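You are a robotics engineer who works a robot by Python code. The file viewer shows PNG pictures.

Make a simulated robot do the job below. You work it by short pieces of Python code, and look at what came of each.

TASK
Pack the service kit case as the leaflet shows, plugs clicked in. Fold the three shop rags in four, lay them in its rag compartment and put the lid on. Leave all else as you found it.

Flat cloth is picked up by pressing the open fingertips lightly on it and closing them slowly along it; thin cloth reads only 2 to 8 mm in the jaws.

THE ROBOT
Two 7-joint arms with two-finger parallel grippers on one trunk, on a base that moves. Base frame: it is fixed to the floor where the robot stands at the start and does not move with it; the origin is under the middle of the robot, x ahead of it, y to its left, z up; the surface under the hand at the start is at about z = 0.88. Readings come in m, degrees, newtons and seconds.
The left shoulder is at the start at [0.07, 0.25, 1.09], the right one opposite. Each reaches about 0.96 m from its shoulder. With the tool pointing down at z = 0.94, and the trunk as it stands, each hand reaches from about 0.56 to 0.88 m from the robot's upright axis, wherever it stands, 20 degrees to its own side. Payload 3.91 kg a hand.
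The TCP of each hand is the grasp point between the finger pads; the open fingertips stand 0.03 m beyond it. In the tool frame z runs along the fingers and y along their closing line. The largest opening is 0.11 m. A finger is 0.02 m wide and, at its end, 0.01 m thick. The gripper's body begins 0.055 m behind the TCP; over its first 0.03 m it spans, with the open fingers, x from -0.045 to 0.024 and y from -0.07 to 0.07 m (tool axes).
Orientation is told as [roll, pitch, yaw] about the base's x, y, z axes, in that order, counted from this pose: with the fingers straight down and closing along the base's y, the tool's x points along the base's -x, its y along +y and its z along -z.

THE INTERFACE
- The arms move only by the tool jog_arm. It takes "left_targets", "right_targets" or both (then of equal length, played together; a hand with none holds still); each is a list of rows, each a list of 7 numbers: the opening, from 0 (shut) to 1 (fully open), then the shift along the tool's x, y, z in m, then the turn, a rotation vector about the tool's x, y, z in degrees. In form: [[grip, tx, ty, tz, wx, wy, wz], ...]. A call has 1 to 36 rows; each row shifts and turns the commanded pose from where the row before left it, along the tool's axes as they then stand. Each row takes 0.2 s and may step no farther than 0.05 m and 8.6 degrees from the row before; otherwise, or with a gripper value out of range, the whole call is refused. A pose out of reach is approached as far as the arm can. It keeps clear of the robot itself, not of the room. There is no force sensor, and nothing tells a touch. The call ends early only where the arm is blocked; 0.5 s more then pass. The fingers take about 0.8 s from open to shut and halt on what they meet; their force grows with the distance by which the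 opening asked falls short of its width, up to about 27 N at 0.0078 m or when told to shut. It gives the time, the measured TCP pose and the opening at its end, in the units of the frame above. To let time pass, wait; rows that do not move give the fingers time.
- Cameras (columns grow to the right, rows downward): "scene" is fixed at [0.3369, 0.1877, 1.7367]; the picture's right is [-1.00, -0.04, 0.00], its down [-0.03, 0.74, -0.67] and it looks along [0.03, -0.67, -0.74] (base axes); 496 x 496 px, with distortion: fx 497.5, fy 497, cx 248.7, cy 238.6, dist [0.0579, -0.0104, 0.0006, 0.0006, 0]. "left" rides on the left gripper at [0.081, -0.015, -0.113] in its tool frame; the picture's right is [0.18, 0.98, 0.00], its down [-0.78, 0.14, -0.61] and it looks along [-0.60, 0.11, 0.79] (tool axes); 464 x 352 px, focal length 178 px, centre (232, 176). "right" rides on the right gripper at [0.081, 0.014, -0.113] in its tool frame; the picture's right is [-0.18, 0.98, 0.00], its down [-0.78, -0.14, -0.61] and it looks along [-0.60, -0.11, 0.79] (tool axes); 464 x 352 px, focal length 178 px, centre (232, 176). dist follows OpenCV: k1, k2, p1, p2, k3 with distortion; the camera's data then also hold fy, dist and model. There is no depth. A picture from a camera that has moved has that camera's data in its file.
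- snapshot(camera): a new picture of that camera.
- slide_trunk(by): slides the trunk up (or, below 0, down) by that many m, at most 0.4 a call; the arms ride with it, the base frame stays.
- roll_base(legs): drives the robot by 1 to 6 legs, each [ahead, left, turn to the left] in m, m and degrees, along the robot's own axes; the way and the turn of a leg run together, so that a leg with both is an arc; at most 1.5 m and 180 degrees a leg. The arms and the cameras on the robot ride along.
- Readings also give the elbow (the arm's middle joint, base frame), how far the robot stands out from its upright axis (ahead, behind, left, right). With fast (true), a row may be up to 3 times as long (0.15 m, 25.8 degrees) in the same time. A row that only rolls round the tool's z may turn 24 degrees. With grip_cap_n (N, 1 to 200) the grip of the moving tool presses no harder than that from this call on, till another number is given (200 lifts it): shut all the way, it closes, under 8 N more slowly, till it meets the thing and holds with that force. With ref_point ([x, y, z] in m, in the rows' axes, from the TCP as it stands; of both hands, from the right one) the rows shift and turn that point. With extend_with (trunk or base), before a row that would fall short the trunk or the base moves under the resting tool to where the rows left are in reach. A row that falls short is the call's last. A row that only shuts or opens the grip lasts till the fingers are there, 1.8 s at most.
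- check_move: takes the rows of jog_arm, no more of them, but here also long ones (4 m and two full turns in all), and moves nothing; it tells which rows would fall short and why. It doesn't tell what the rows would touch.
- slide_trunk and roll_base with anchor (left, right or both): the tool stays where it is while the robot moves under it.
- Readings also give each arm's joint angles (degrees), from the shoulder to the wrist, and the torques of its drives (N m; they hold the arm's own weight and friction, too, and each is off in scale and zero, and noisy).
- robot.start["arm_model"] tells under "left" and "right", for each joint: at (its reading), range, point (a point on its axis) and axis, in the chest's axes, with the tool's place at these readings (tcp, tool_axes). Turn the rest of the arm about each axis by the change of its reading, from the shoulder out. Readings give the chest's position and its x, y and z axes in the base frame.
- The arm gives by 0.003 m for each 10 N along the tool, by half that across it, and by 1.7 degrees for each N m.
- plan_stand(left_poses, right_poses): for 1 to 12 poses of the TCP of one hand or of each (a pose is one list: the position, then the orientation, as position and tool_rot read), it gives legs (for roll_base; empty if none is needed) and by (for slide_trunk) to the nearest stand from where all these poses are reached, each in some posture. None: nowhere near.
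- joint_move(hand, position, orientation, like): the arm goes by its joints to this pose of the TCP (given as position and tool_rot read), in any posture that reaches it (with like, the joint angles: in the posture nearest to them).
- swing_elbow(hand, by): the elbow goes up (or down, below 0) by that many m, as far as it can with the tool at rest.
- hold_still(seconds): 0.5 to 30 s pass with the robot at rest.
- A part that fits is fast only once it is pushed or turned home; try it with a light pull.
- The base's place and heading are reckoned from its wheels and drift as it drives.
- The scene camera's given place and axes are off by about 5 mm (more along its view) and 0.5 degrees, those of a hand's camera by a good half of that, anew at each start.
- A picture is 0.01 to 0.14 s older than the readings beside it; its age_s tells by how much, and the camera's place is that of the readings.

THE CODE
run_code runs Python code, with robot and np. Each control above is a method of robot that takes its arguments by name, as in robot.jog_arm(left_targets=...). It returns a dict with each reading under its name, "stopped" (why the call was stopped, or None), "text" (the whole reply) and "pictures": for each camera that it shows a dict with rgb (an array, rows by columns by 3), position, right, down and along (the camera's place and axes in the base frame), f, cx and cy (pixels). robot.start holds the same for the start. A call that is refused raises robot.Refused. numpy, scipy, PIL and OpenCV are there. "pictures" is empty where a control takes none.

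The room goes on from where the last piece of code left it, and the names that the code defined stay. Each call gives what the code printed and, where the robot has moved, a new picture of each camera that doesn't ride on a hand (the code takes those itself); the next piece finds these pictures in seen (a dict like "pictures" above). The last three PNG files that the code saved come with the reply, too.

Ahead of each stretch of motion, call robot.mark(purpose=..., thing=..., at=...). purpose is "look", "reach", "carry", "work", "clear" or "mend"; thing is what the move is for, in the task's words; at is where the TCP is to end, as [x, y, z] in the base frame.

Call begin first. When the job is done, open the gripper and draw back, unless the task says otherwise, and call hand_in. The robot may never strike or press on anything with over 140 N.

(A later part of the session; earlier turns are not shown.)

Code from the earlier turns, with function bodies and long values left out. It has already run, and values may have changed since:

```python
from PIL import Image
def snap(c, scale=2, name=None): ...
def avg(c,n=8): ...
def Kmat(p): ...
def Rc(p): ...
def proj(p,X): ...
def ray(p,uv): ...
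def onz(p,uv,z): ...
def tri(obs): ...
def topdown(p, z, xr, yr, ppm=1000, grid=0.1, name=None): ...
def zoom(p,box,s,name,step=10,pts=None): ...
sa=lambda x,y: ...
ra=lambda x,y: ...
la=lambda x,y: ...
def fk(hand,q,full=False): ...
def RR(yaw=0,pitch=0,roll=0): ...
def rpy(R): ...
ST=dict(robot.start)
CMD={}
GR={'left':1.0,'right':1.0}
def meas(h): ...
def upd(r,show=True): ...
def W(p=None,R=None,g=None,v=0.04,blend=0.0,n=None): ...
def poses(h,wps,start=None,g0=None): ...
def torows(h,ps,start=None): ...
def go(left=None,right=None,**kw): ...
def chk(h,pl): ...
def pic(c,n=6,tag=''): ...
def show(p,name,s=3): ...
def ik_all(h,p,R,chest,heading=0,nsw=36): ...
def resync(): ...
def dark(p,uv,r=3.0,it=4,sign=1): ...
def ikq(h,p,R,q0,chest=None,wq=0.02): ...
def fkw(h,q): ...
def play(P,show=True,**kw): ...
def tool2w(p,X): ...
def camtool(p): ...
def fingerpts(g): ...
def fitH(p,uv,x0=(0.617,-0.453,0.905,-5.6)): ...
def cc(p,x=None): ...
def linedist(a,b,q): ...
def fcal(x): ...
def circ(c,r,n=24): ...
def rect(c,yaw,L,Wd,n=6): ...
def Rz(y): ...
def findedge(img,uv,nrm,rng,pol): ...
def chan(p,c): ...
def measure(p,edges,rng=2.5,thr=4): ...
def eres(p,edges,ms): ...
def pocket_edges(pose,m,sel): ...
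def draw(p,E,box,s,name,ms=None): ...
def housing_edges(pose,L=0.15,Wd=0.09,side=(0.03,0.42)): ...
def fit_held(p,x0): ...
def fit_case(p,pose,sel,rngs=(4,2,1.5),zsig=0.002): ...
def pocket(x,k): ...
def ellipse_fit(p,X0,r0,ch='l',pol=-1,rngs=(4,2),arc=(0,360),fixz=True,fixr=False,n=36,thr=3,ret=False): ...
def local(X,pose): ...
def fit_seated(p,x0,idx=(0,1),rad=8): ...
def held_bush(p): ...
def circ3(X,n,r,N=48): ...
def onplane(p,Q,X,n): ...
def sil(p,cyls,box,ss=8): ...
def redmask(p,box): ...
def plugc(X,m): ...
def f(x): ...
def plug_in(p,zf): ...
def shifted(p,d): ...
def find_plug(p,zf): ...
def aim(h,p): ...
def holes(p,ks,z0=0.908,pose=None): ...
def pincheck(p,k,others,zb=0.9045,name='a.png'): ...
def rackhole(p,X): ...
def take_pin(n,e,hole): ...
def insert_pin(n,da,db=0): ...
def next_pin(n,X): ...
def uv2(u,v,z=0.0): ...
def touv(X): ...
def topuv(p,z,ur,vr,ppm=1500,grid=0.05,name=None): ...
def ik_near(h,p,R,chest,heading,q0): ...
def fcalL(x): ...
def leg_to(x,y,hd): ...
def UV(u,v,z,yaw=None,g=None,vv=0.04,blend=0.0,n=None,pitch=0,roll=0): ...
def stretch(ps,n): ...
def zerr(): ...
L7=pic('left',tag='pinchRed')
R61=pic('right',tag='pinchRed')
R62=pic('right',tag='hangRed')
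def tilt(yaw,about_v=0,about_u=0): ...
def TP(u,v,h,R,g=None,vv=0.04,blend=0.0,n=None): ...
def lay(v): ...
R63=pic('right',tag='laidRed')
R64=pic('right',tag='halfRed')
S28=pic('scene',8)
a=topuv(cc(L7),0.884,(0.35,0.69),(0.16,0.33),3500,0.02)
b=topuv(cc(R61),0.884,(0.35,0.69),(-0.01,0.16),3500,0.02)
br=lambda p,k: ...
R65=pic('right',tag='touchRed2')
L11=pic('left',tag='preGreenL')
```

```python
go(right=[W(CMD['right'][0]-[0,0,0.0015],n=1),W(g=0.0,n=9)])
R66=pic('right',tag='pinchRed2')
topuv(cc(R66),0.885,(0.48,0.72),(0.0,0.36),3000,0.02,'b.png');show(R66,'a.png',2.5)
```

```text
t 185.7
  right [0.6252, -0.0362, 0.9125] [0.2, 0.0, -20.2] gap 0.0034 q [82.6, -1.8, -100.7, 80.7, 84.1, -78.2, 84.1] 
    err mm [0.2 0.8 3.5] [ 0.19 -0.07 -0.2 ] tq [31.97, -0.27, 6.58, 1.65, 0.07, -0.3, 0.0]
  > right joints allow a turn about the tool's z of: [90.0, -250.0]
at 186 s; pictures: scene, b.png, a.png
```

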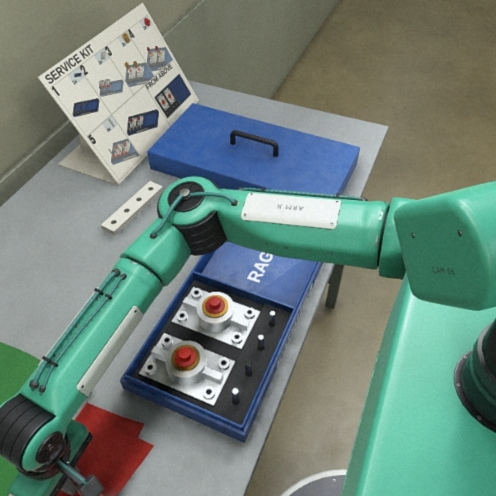

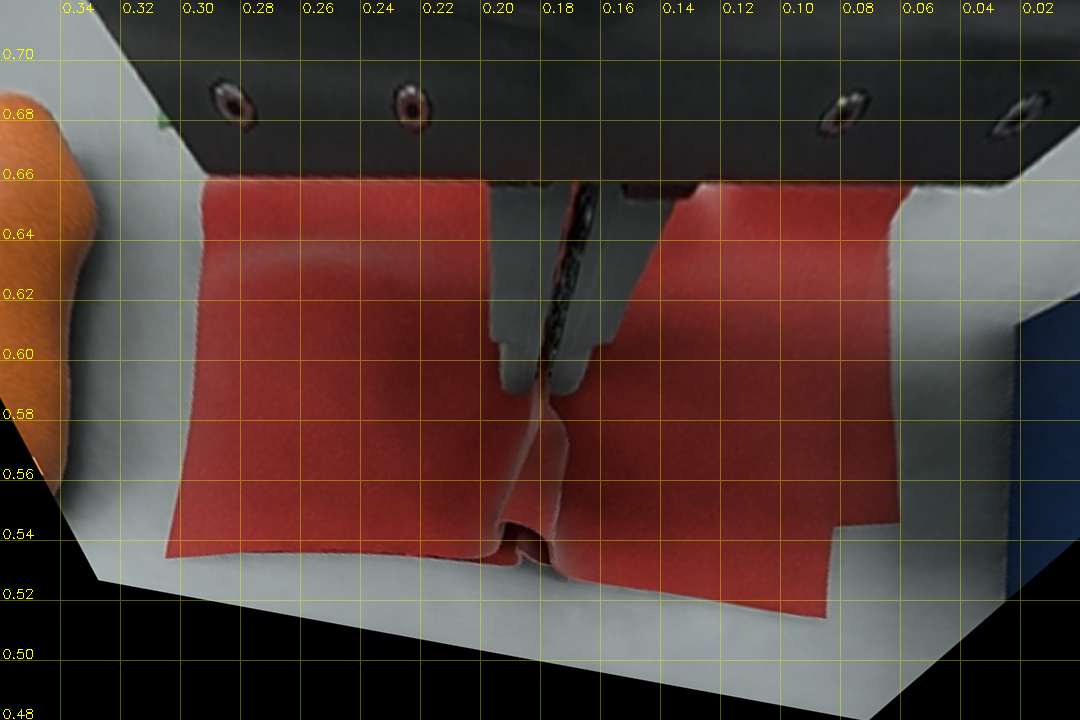

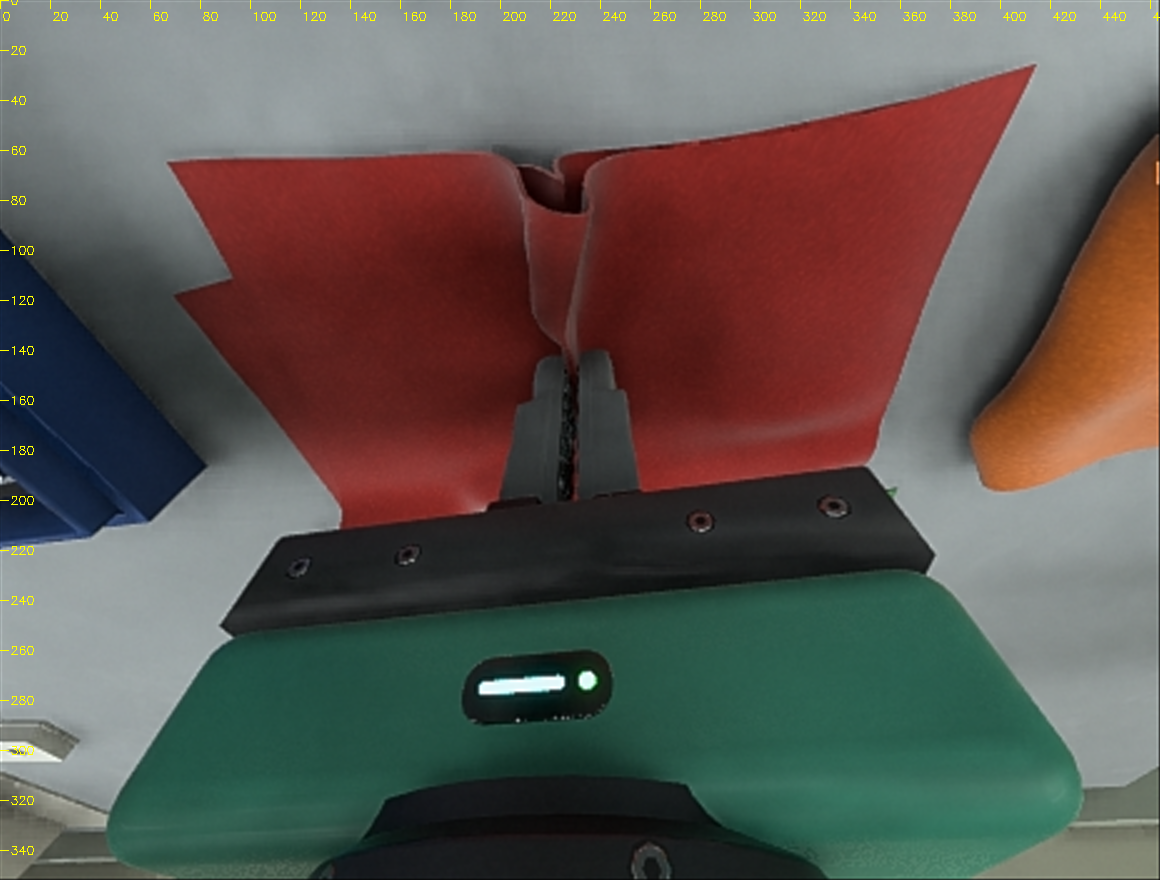

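```python
import inspect
for k in ST:
    if k not in('text','pictures','arm_model'): print(k,ST[k])
print(CMD,GR)
pR=pic('right');pL=pic('left');pS=pic('scene')
show(pR,'a.png',2);show(pL,'b.png',2);show(pS,'c.png',2)
```

```text
stopped None
clock 185.7
left_position [0.8572, 0.0484, 1.0604]
left_tool_rot [0.0, -0.1, 69.7]
left_finger_gap 0.0502
left_joint angles [89.4, 38.9, -86.2, 72.5, -91.8, 93.1, -56.9]
left_joint torques [30.75, -0.5, 15.19, 0.55, 0.19, 0.62, -0.29]
left_elbow [0.6151, 0.3321, 1.234]
right_position [0.6252, -0.0362, 0.9125]
right_tool_rot [0.2, 0.0, -20.2]
right_finger_gap 0.0034
right_joint angles [82.6, -1.8, -100.7, 80.7, 84.1, -78.2, 84.1]
right_joint torques [31.97, -0.27, 6.58, 1.65, 0.07, -0.3, 0.0]
right_elbow [0.443, -0.353, 1.1811]
trunk travel left (down, up) [-0.673, 0.267]
robot x, y, heading [0.0812, 0.0095, -19.7]
stands out [0.77, 0.29, 0.56, 0.31]
chest position [0.0849, 0.0096, 1.2356]
chest axes [[0.9402, -0.3406, -0.0039], [0.3406, 0.9402, -0.0015], [0.0042, 0.0001, 1.0]]
left joints allow a turn about the tool's z of [110.0, -230.0]
right hand out of reach, approached as far as the arm can row 13 (row 13: joint 1, 2 at its end (1 is at the shoulder); short by 0.03 m and 0.0 degrees)
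right joints allow a turn about the tool's z of [90.0, -250.0]
{'left': (array([0.8586, 0.0493, 1.06  ]), array([[-0.342 , -0.9397,  0.    ],
       [-0.9397,  0.342 ,  0.    ],
       [ 0.    ,  0.    , -1.    ]])), 'right': (array([ 0.625, -0.037,  0.909]), array([[-0.9397,  0.342 ,  0.    ],
       [ 0.342 ,  0.9397,  0.    ],
       [ 0.    ,  0.    , -1.    ]]))} {'left': np.float64(0.46), 'right': np.float64(0.0)}
at 186 s; pictures: a.png, b.png, c.png
```

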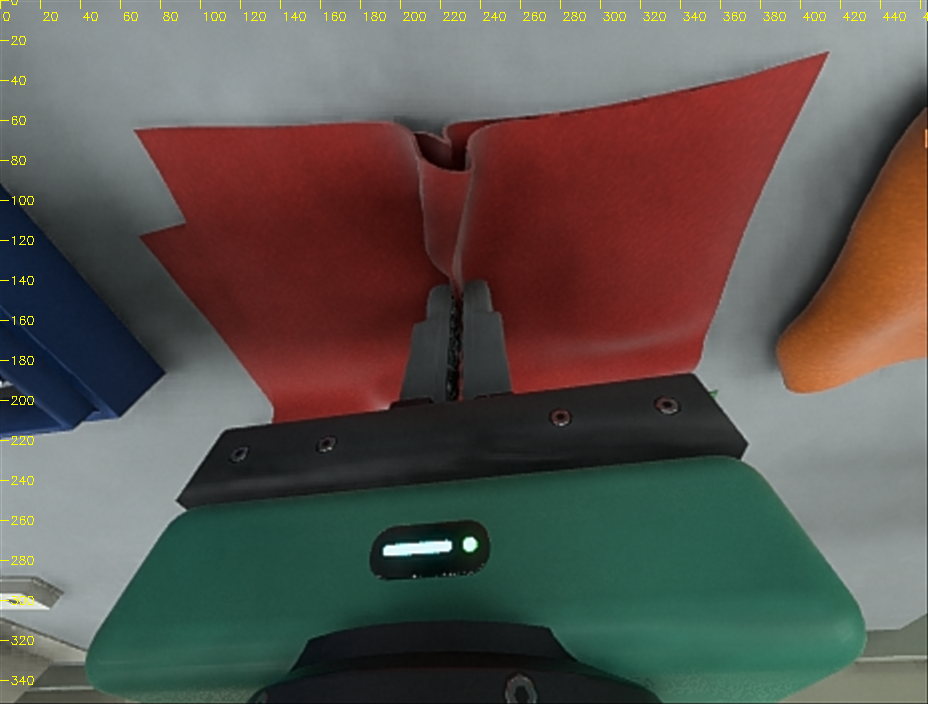

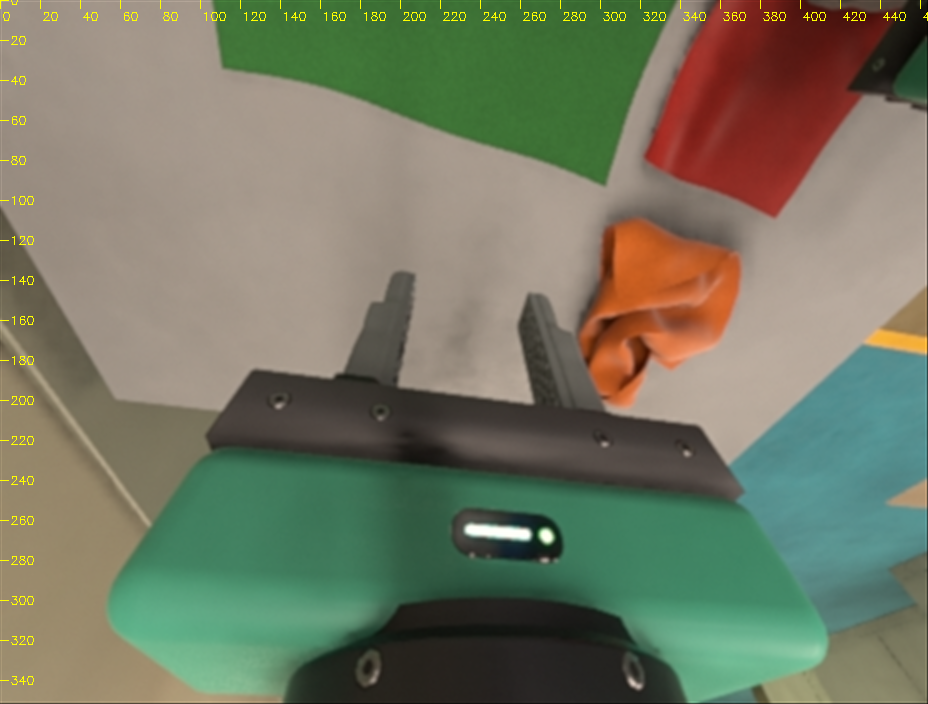

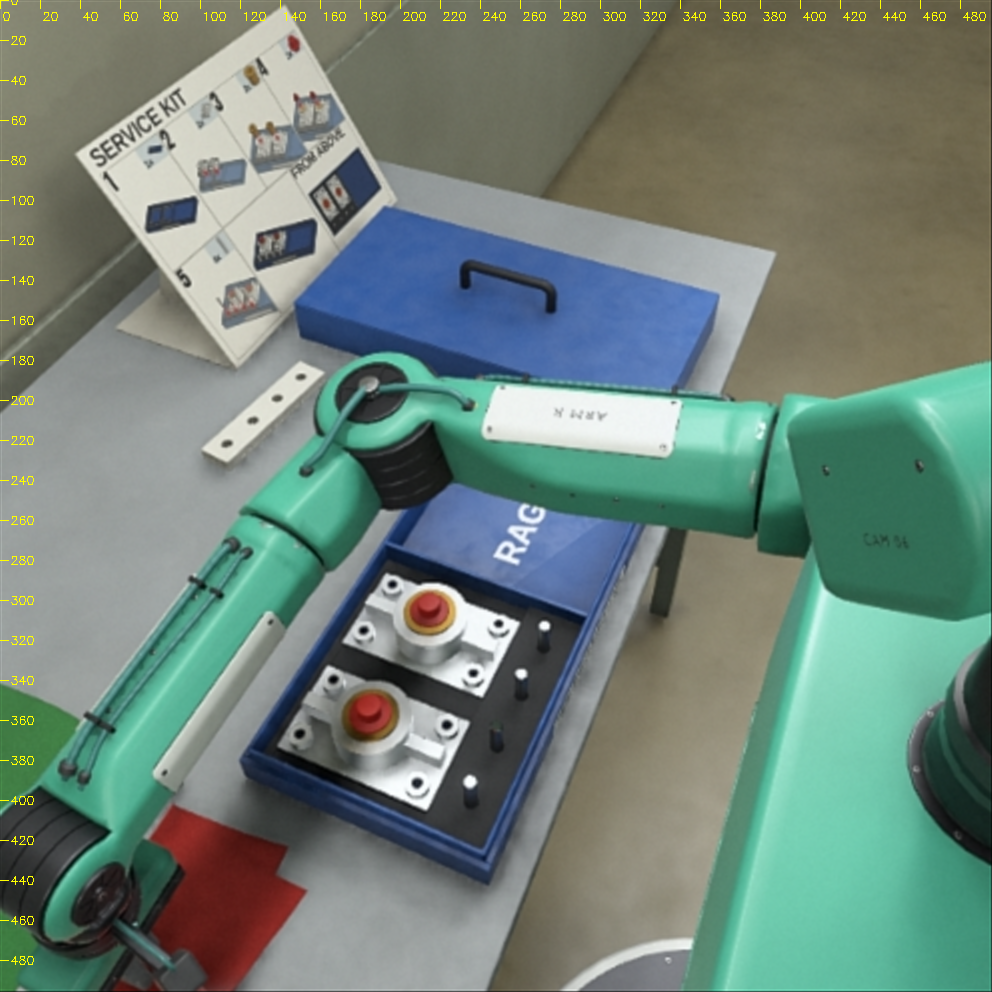

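```python
robot.mark(purpose='work',thing='red shop rag (second fold: lift by its middle)',at=list(uv2(0.59,0.17,1.10)))
go(right=[UV(0.600,0.180,0.96,-20,vv=0.014,blend=0.01),UV(0.598,0.178,1.04,-20,vv=0.02,blend=0.01),UV(0.59,0.17,1.10,-20,vv=0.02)])
pR=pic('right');pL=pic('left');pS=pic('scene')
show(pR,'a.png',2);show(pL,'b.png',2);show(pS,'c.png',2)
```

```text
t 188.4
  right [0.6124, -0.0415, 1.1013] [0.0, -0.1, -20.3] gap 0.0034 q [97.1, 0.9, -89.7, 86.9, 96.7, -90.7, 86.5] 
    err mm [-0.2  0.5  1.3] [-0.03 -0.09 -0.3 ] tq [34.27, 0.83, 8.37, -0.14, -0.13, -0.09, -0.04]
  > right joints allow a turn about the tool's z of: [90.0, -250.0]
at 189 s; pictures: scene, a.png, b.png, c.png
```

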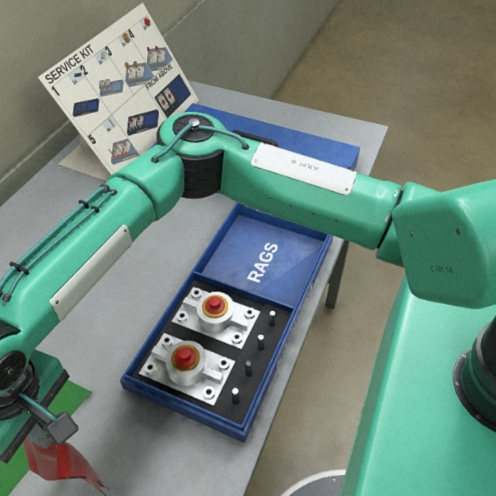

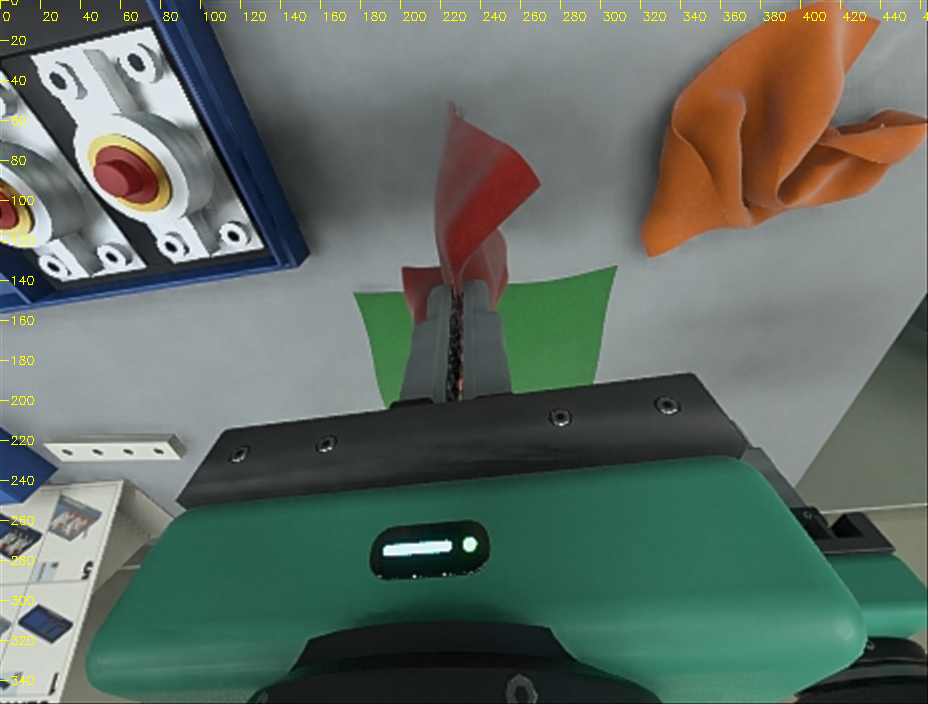

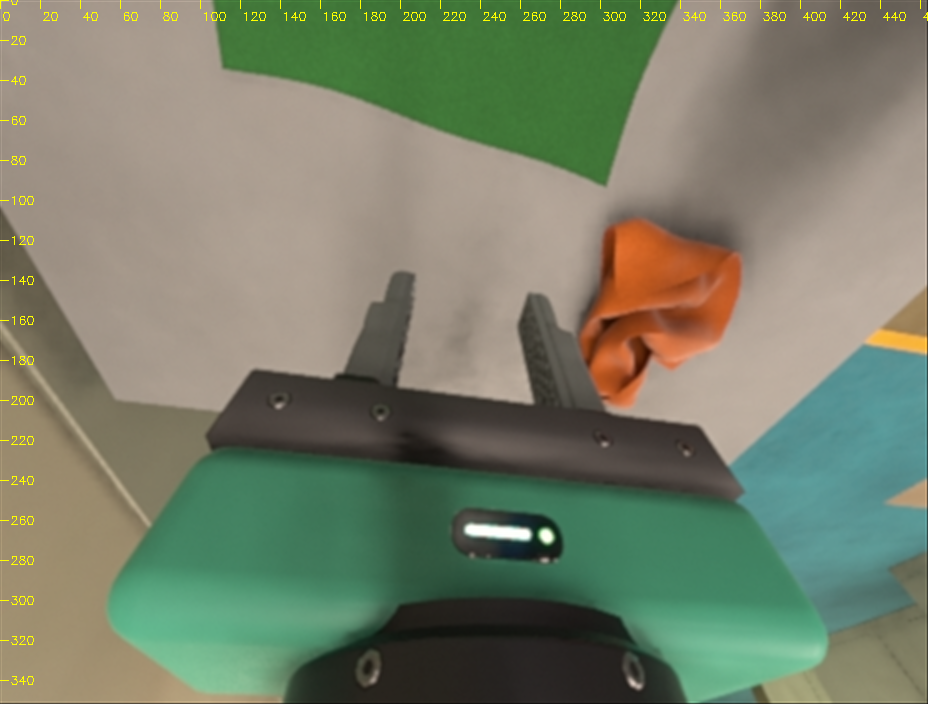

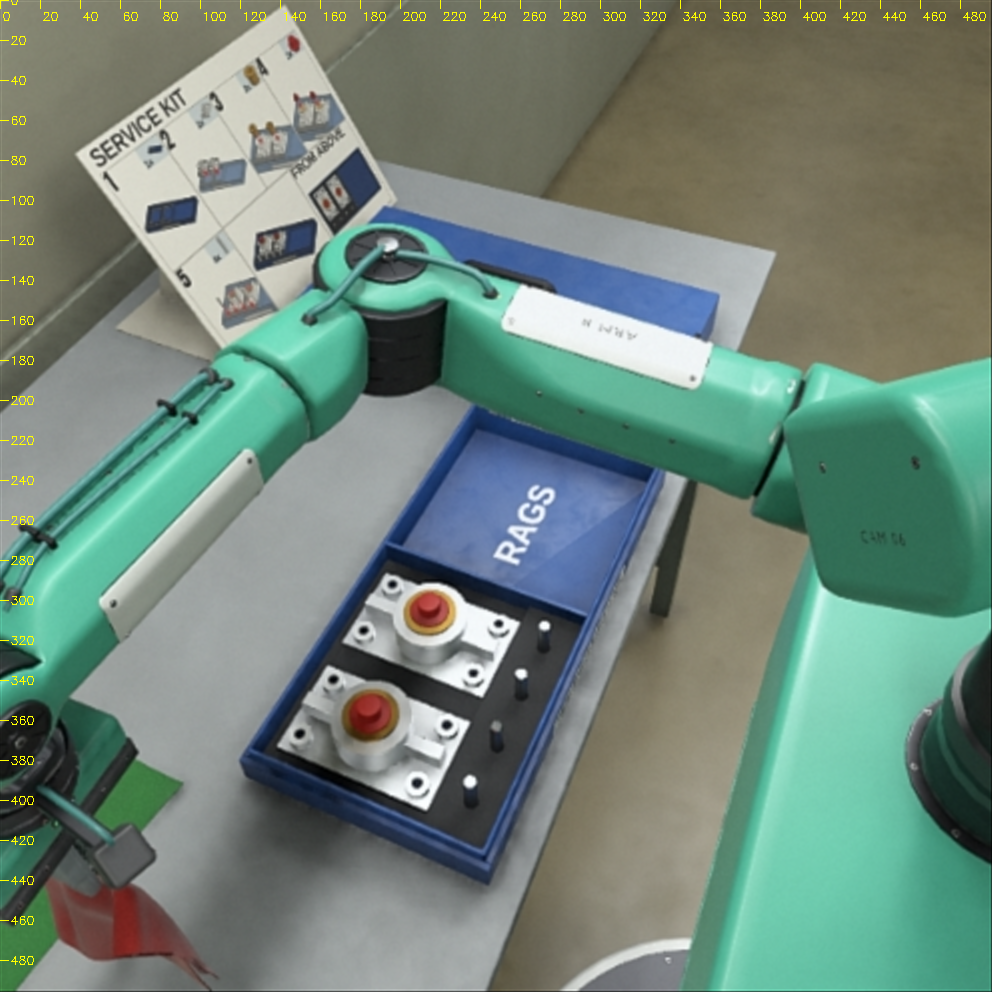

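```python
zoom(pR,(180,30,300,180),7,'a.png');zoom(pS,(0,400,130,496),8,'b.png')
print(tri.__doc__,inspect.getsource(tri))
```

```text
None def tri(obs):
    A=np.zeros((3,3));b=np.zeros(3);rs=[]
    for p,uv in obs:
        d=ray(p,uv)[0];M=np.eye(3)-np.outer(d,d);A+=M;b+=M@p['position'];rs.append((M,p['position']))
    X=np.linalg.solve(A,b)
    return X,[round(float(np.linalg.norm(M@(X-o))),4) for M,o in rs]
at 189 s; pictures: a.png, b.png
```

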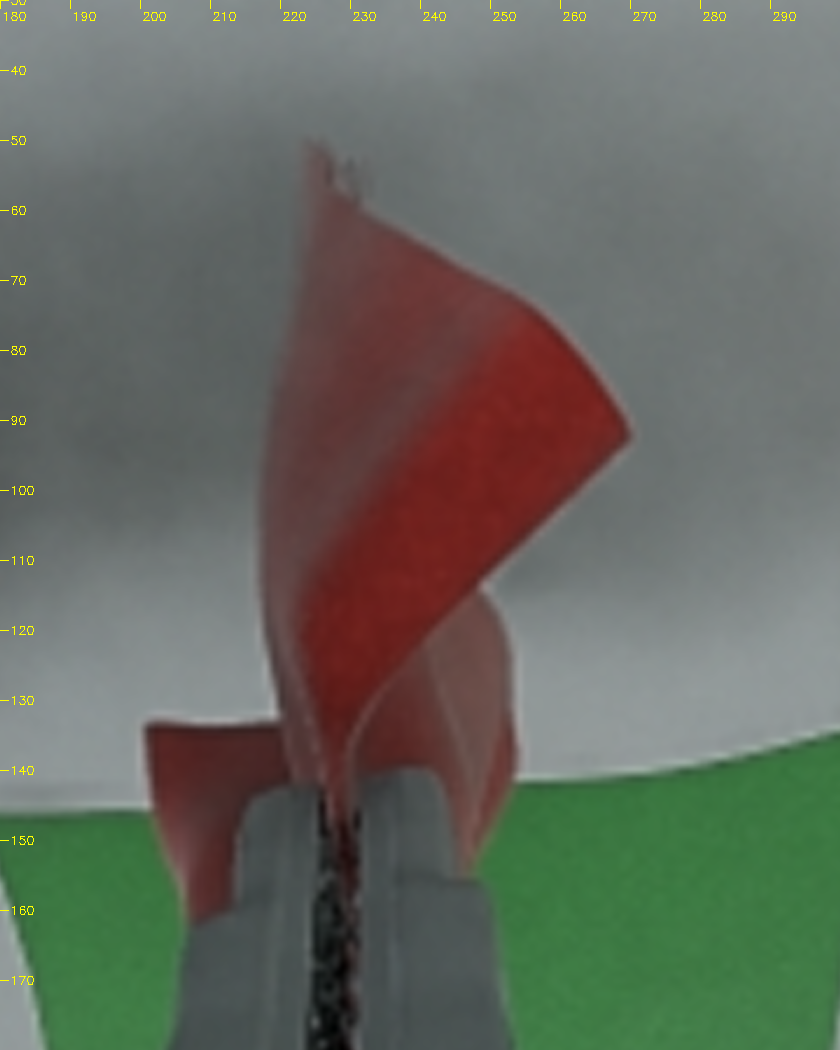

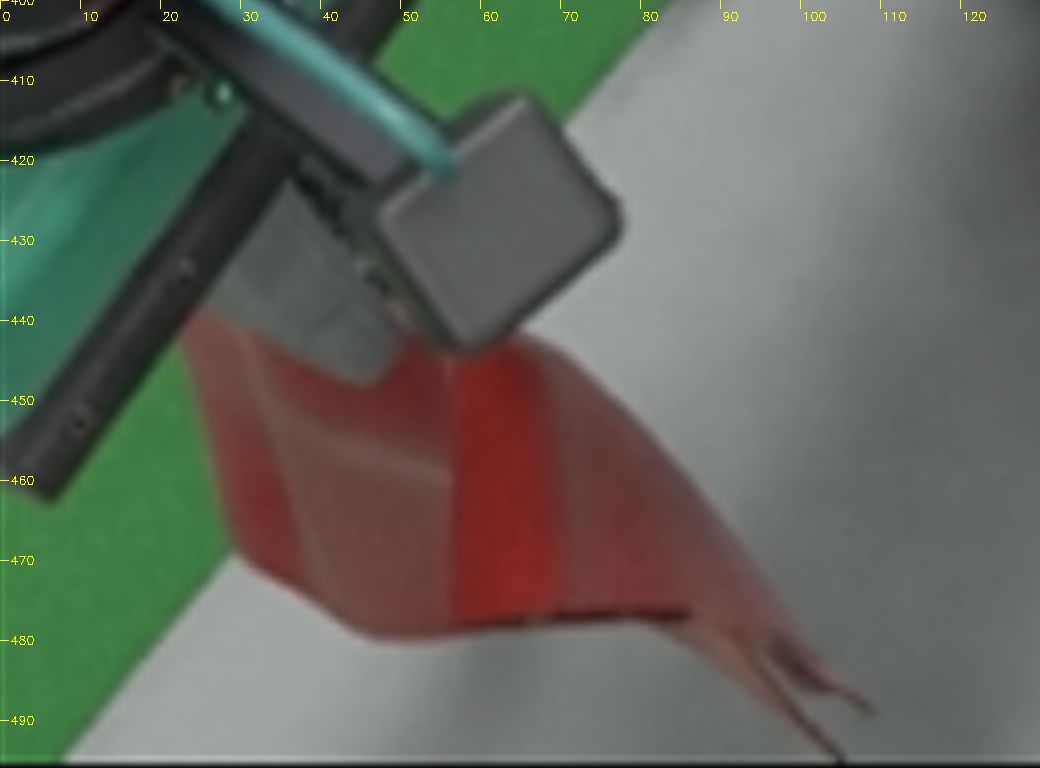

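```python
q=cc(pR)
for a,b in [((270,92),(57,478)),((224,50),(106,496)),((230,54),(109,489)),((248,114),(45,479)),((253,138),(29,470)),((256,74),(70,477))]:
    X,e=tri([(q,a),(pS,b)]);print(a,b,touv(X).round(3),e)
print(touv(meas('right')[0]), touv(q['position']))
d=ray(q,(201,133))[0]
for z in(1.03,1.0,0.97,0.95): print(z,touv(onz(q,(201,133),z)).round(3))
```

```text
(270, 92) (57, 478) [0.538 0.204 1.096] [0.0016, 0.0016]
(224, 50) (106, 496) [0.52  0.176 0.955] [0.0011, 0.0011]
(230, 54) (109, 489) [0.521 0.176 0.964] [0.0067, 0.0067]
(248, 114) (45, 479) [0.586 0.195 1.007] [0.0051, 0.0051]
(253, 138) (29, 470) [0.622 0.195 0.994] [0.0025, 0.0025]
(256, 74) (70, 477) [0.528 0.197 1.087] [0.0021, 0.0021]
[0.5897 0.1705 1.1013] [0.5096 0.1869 1.2126]
1.03 [0.585 0.138 1.03 ]
1.0 [0.597 0.13  1.   ]
0.97 [0.609 0.122 0.97 ]
0.95 [0.617 0.117 0.95 ]
at 189 s; pictures: none, as the robot has not moved
```

```python
topuv(pS,0.887,(0.3,0.7),(-0.6,0.05),1500,0.05,'a.png');topuv(pS,0.927,(0.3,0.7),(-0.6,0.05),1500,0.05,'b.png')
def layin(u=0.505,v1=-0.435,h1=0.020,yaw=-21):
    return [TP(u+0.02,0.0,0.215,tilt(yaw,0,2),vv=0.04,blend=0.04),TP(u,-0.215,0.205,tilt(yaw,0,12),vv=0.035,blend=0.03),
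     TP(u,-0.275,0.118,tilt(yaw,0,20),vv=0.02,blend=0.015),TP(u,-0.335,0.068,tilt(yaw,0,22),vv=0.018,blend=0.02),TP(u,v1+0.025,0.030,tilt(yaw,0,22),vv=0.018,blend=0.01),TP(u,v1,h1,tilt(yaw,0,22),vv=0.014)]
wp=layin()
r=chk('right',[(w['p'],w['R']) for w in wp])
```

```text
every row is in reach
at 189 s; pictures: scene, a.png, b.png
```

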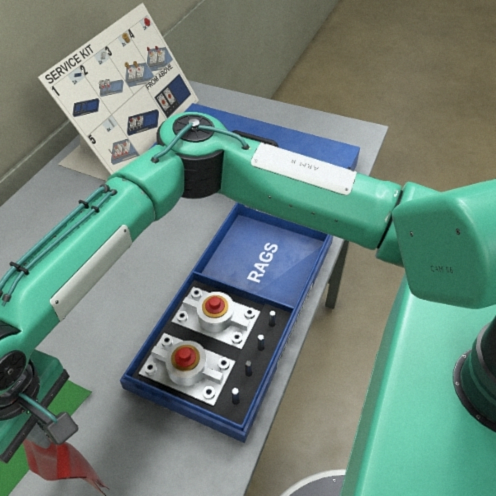

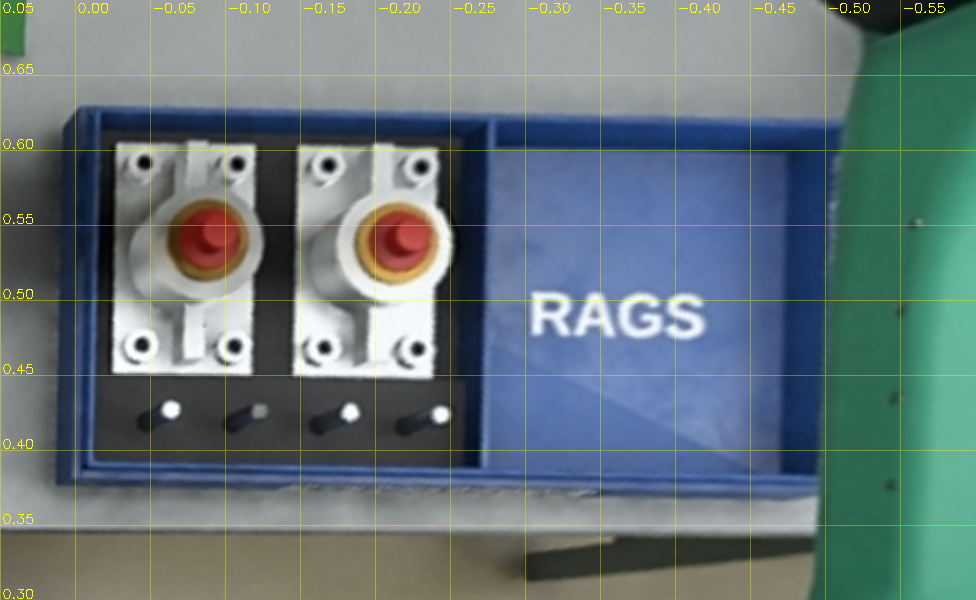

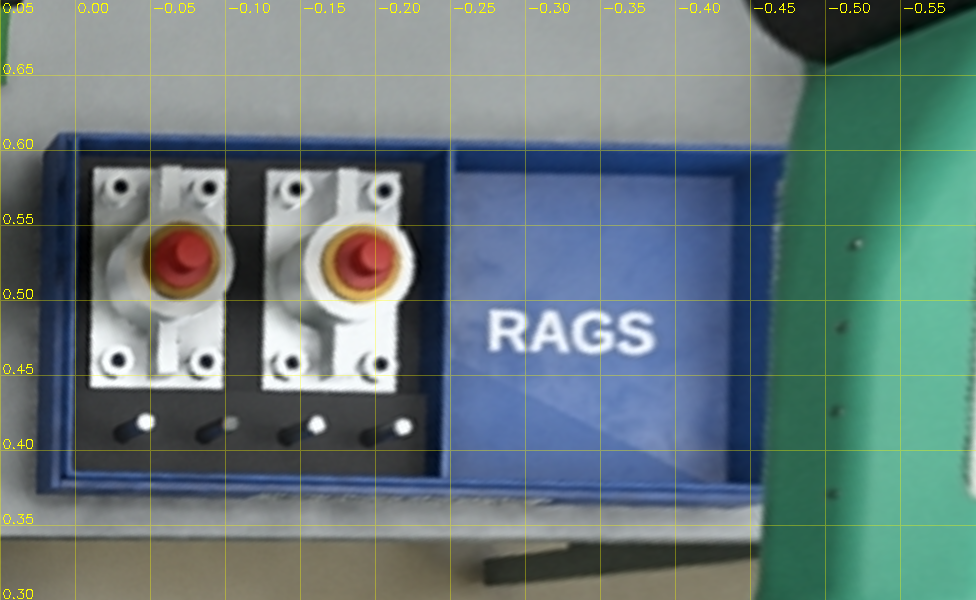

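```python
wp=layin(0.500,-0.425)
robot.mark(purpose='carry',thing='red shop rag to the rag compartment',at=list(wp[-1]['p']))
wp[2]['blend']=0
go(right=wp[:3])
pR=pic('right');pS=pic('scene')
show(pR,'a.png',2);zoom(pS,(160,130,380,350),4.5,'c.png')
```

```text
t 193.1
  right [0.371, -0.4402, 1.0287] [20.0, 0.0, -21.1] gap 0.0034 q [79.9, 80.9, -84.2, 127.3, 100.0, -72.9, 45.2] 
    err mm [-1.3 -1.1 -0.3] [-0.12 -0.32 -0.16] tq [16.78, 2.67, 7.65, 1.92, 0.18, 0.16, 0.05]
  > right joints allow a turn about the tool's z of: [120.0, -210.0]
at 194 s; pictures: scene, a.png, c.png
```

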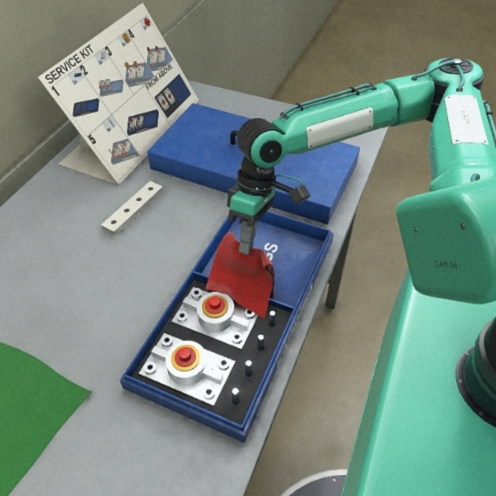

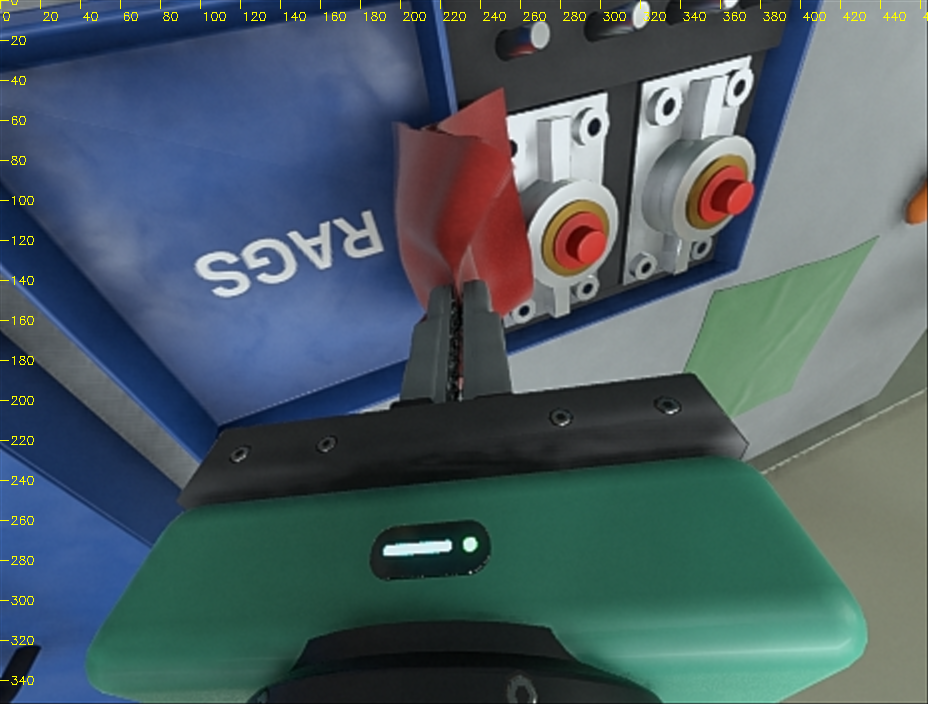

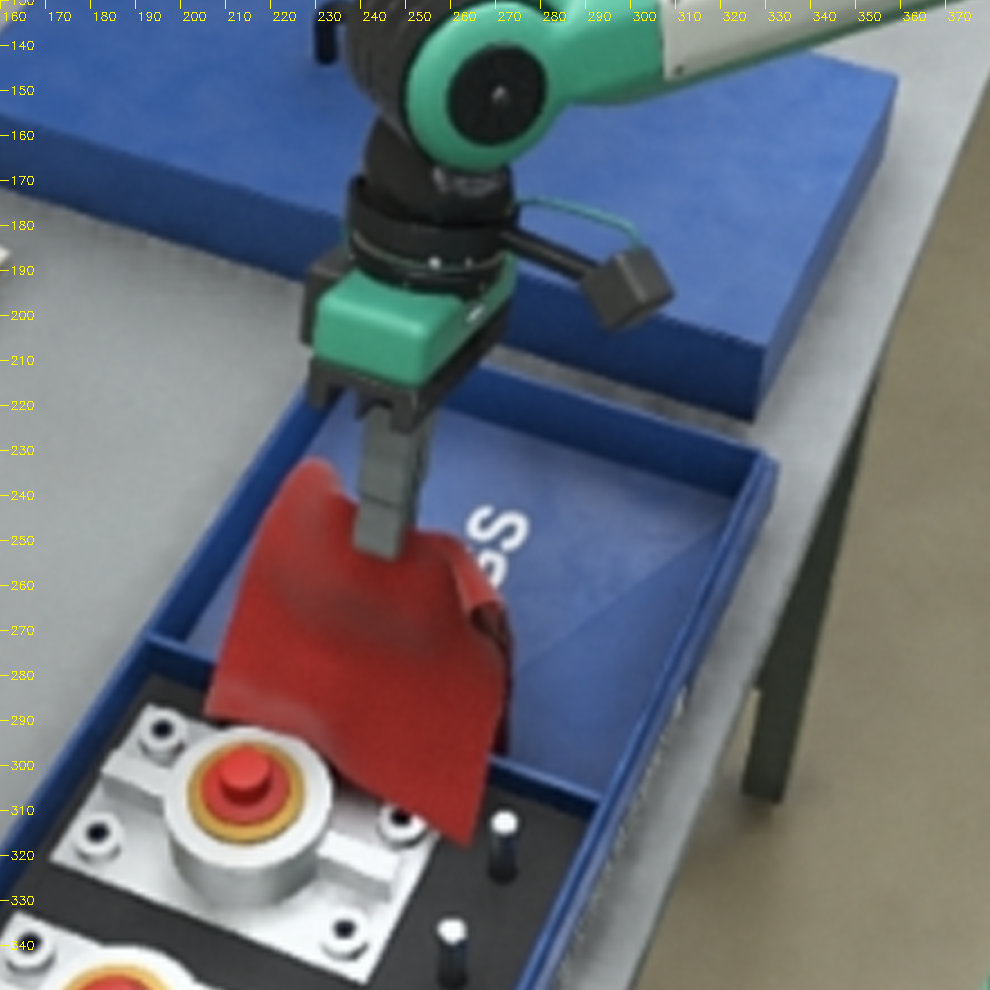

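```python
go(right=wp[3:])
pR=pic('right');pS=pic('scene')
show(pR,'a.png',2);zoom(pS,(160,130,380,350),4.5,'c.png')
```

```text
t 196.9
  right [0.3207, -0.5801, 0.9295] [21.9, 0.3, -20.9] gap 0.0034 q [68.2, 89.7, -88.5, 109.7, 105.4, -64.3, 13.5] 
    err mm [ 0.1  0.8 -1.1] [-0.12 -0.04  0.03] tq [12.8, 9.32, 8.24, 1.68, 0.5, -0.07, 0.0]
  > right joints allow a turn about the tool's z of: [150.0, -180.0]
at 197 s; pictures: scene, a.png, c.png
```

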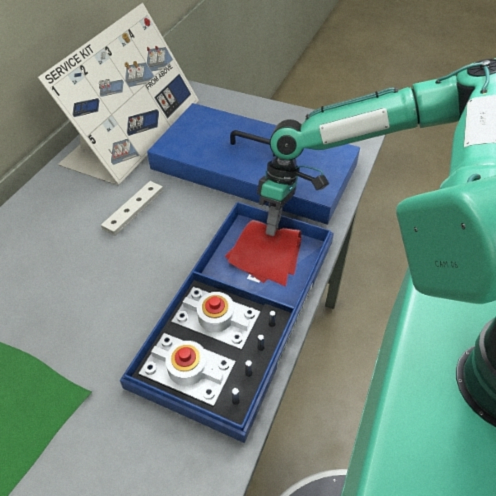

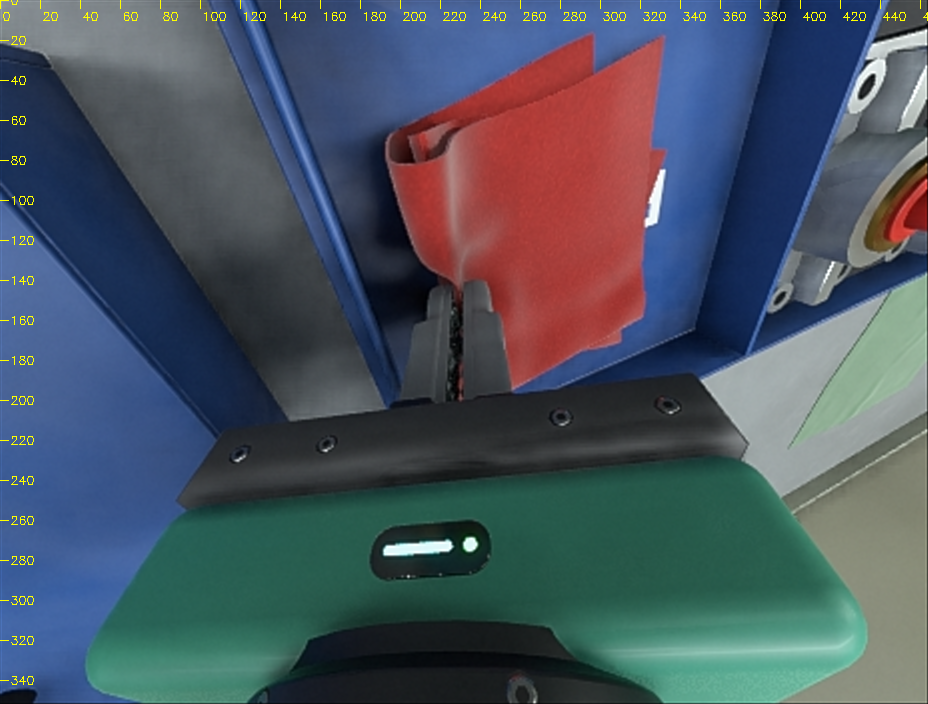

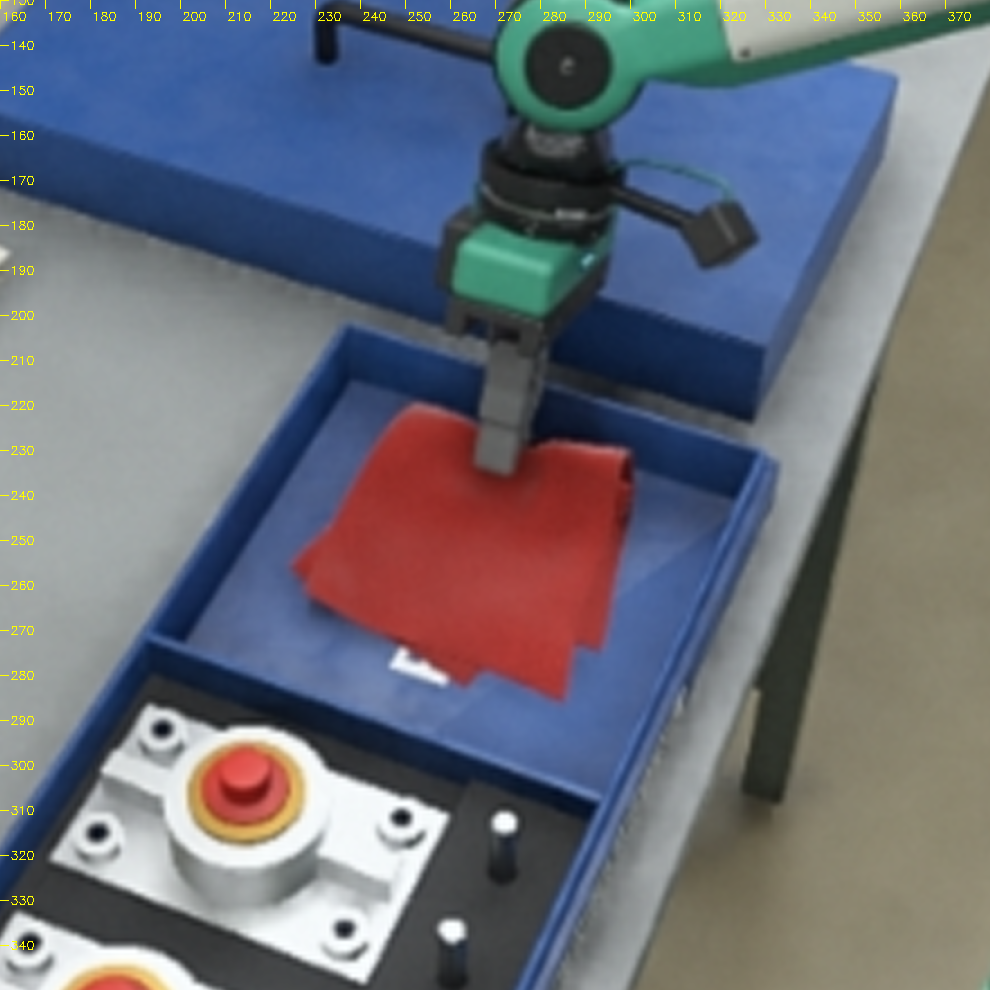

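```python
q=cc(pR)
C=[touv(onz(q,a,0.890)) for a in [(296,17),(331,18),(333,74)]]
print(np.round(C,3))
print([touv(onz(pS,a,0.890)).round(3) for a in [(294,274),(285.5,286),(263,282),(225,256),(229,263)]])
topuv(q,0.89,(0.36,0.62),(-0.48,-0.23),3500,0.02,'a.png');topuv(pS,0.89,(0.36,0.62),(-0.48,-0.23),3500,0.02,'b.png')
```

```text
[[ 0.418 -0.347  0.89 ]
 [ 0.424 -0.312  0.89 ]
 [ 0.467 -0.302  0.89 ]]
[array([ 0.415, -0.352,  0.89 ]), array([ 0.421, -0.315,  0.89 ]), array([ 0.468, -0.306,  0.89 ]), array([ 0.572, -0.341,  0.89 ]), array([ 0.556, -0.326,  0.89 ])]
at 197 s; pictures: a.png, b.png
```

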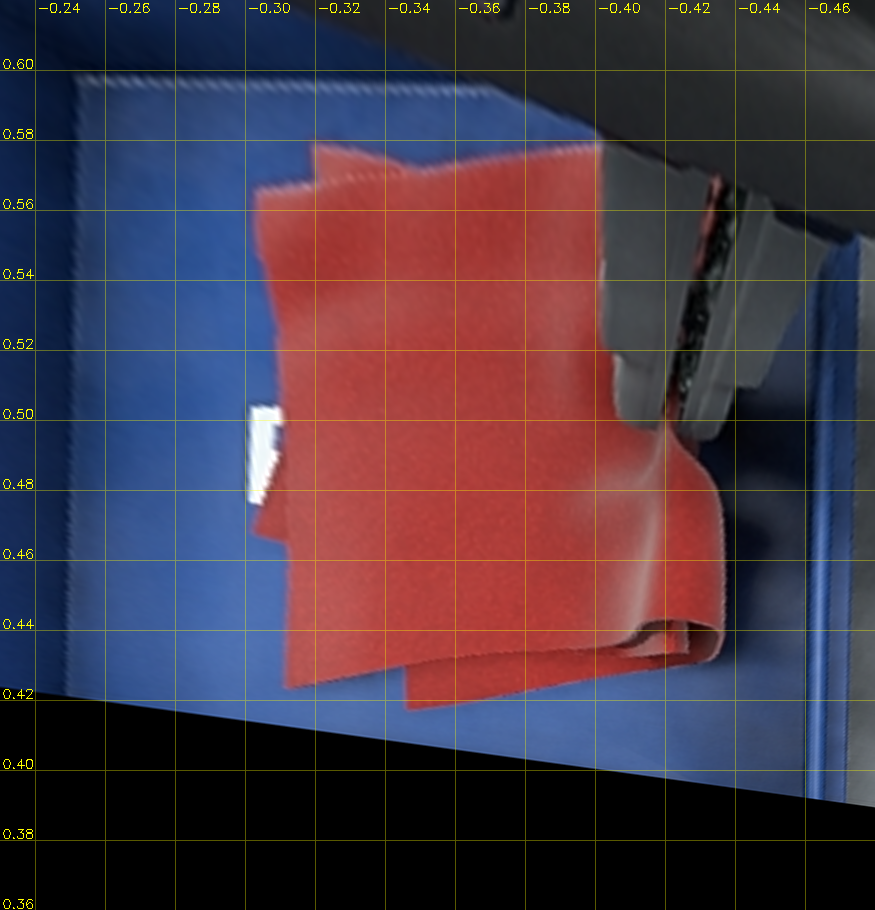

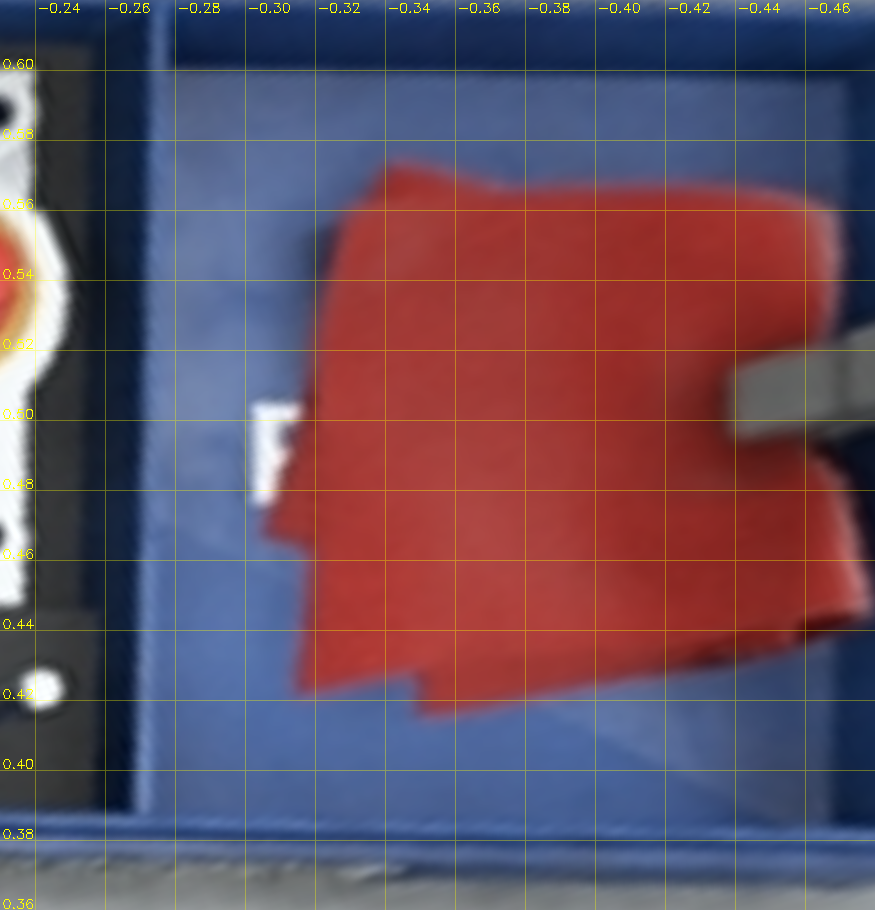

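```python
p0,R0=CMD['right']
robot.mark(purpose='clear',thing='red shop rag',at=list(uv2(0.53,-0.38,1.04)))
go(right=[W(g=0.2,n=2),W(p0-0.045*R0[:,2],R0,0.2,0.022,0.02),UV(0.53,-0.38,1.04,-8,g=0.3,vv=0.04,roll=8)])
pR=pic('right');pS=pic('scene');pL=pic('left')
show(pR,'a.png',2);zoom(pS,(160,130,380,350),4.5,'c.png');topuv(cc(pL),0.883,(0.45,1.0),(-0.05,0.6),1500,0.05,'b.png')
```

```text
t 203.8
  right [0.3682, -0.5379, 1.0402] [8.2, 0.0, -8.3] gap 0.0335 q [83.6, 81.7, -84.3, 117.6, 96.3, -86.4, 23.9] 
    err mm [0.1 0.5 0.2] [ 0.2  -0.03 -0.3 ] tq [16.56, 2.59, 8.46, 1.41, 0.08, -0.13, 0.02]
  > right joints allow a turn about the tool's z of: [140.0, -190.0]
at 204 s; pictures: scene, a.png, c.png, b.png
```

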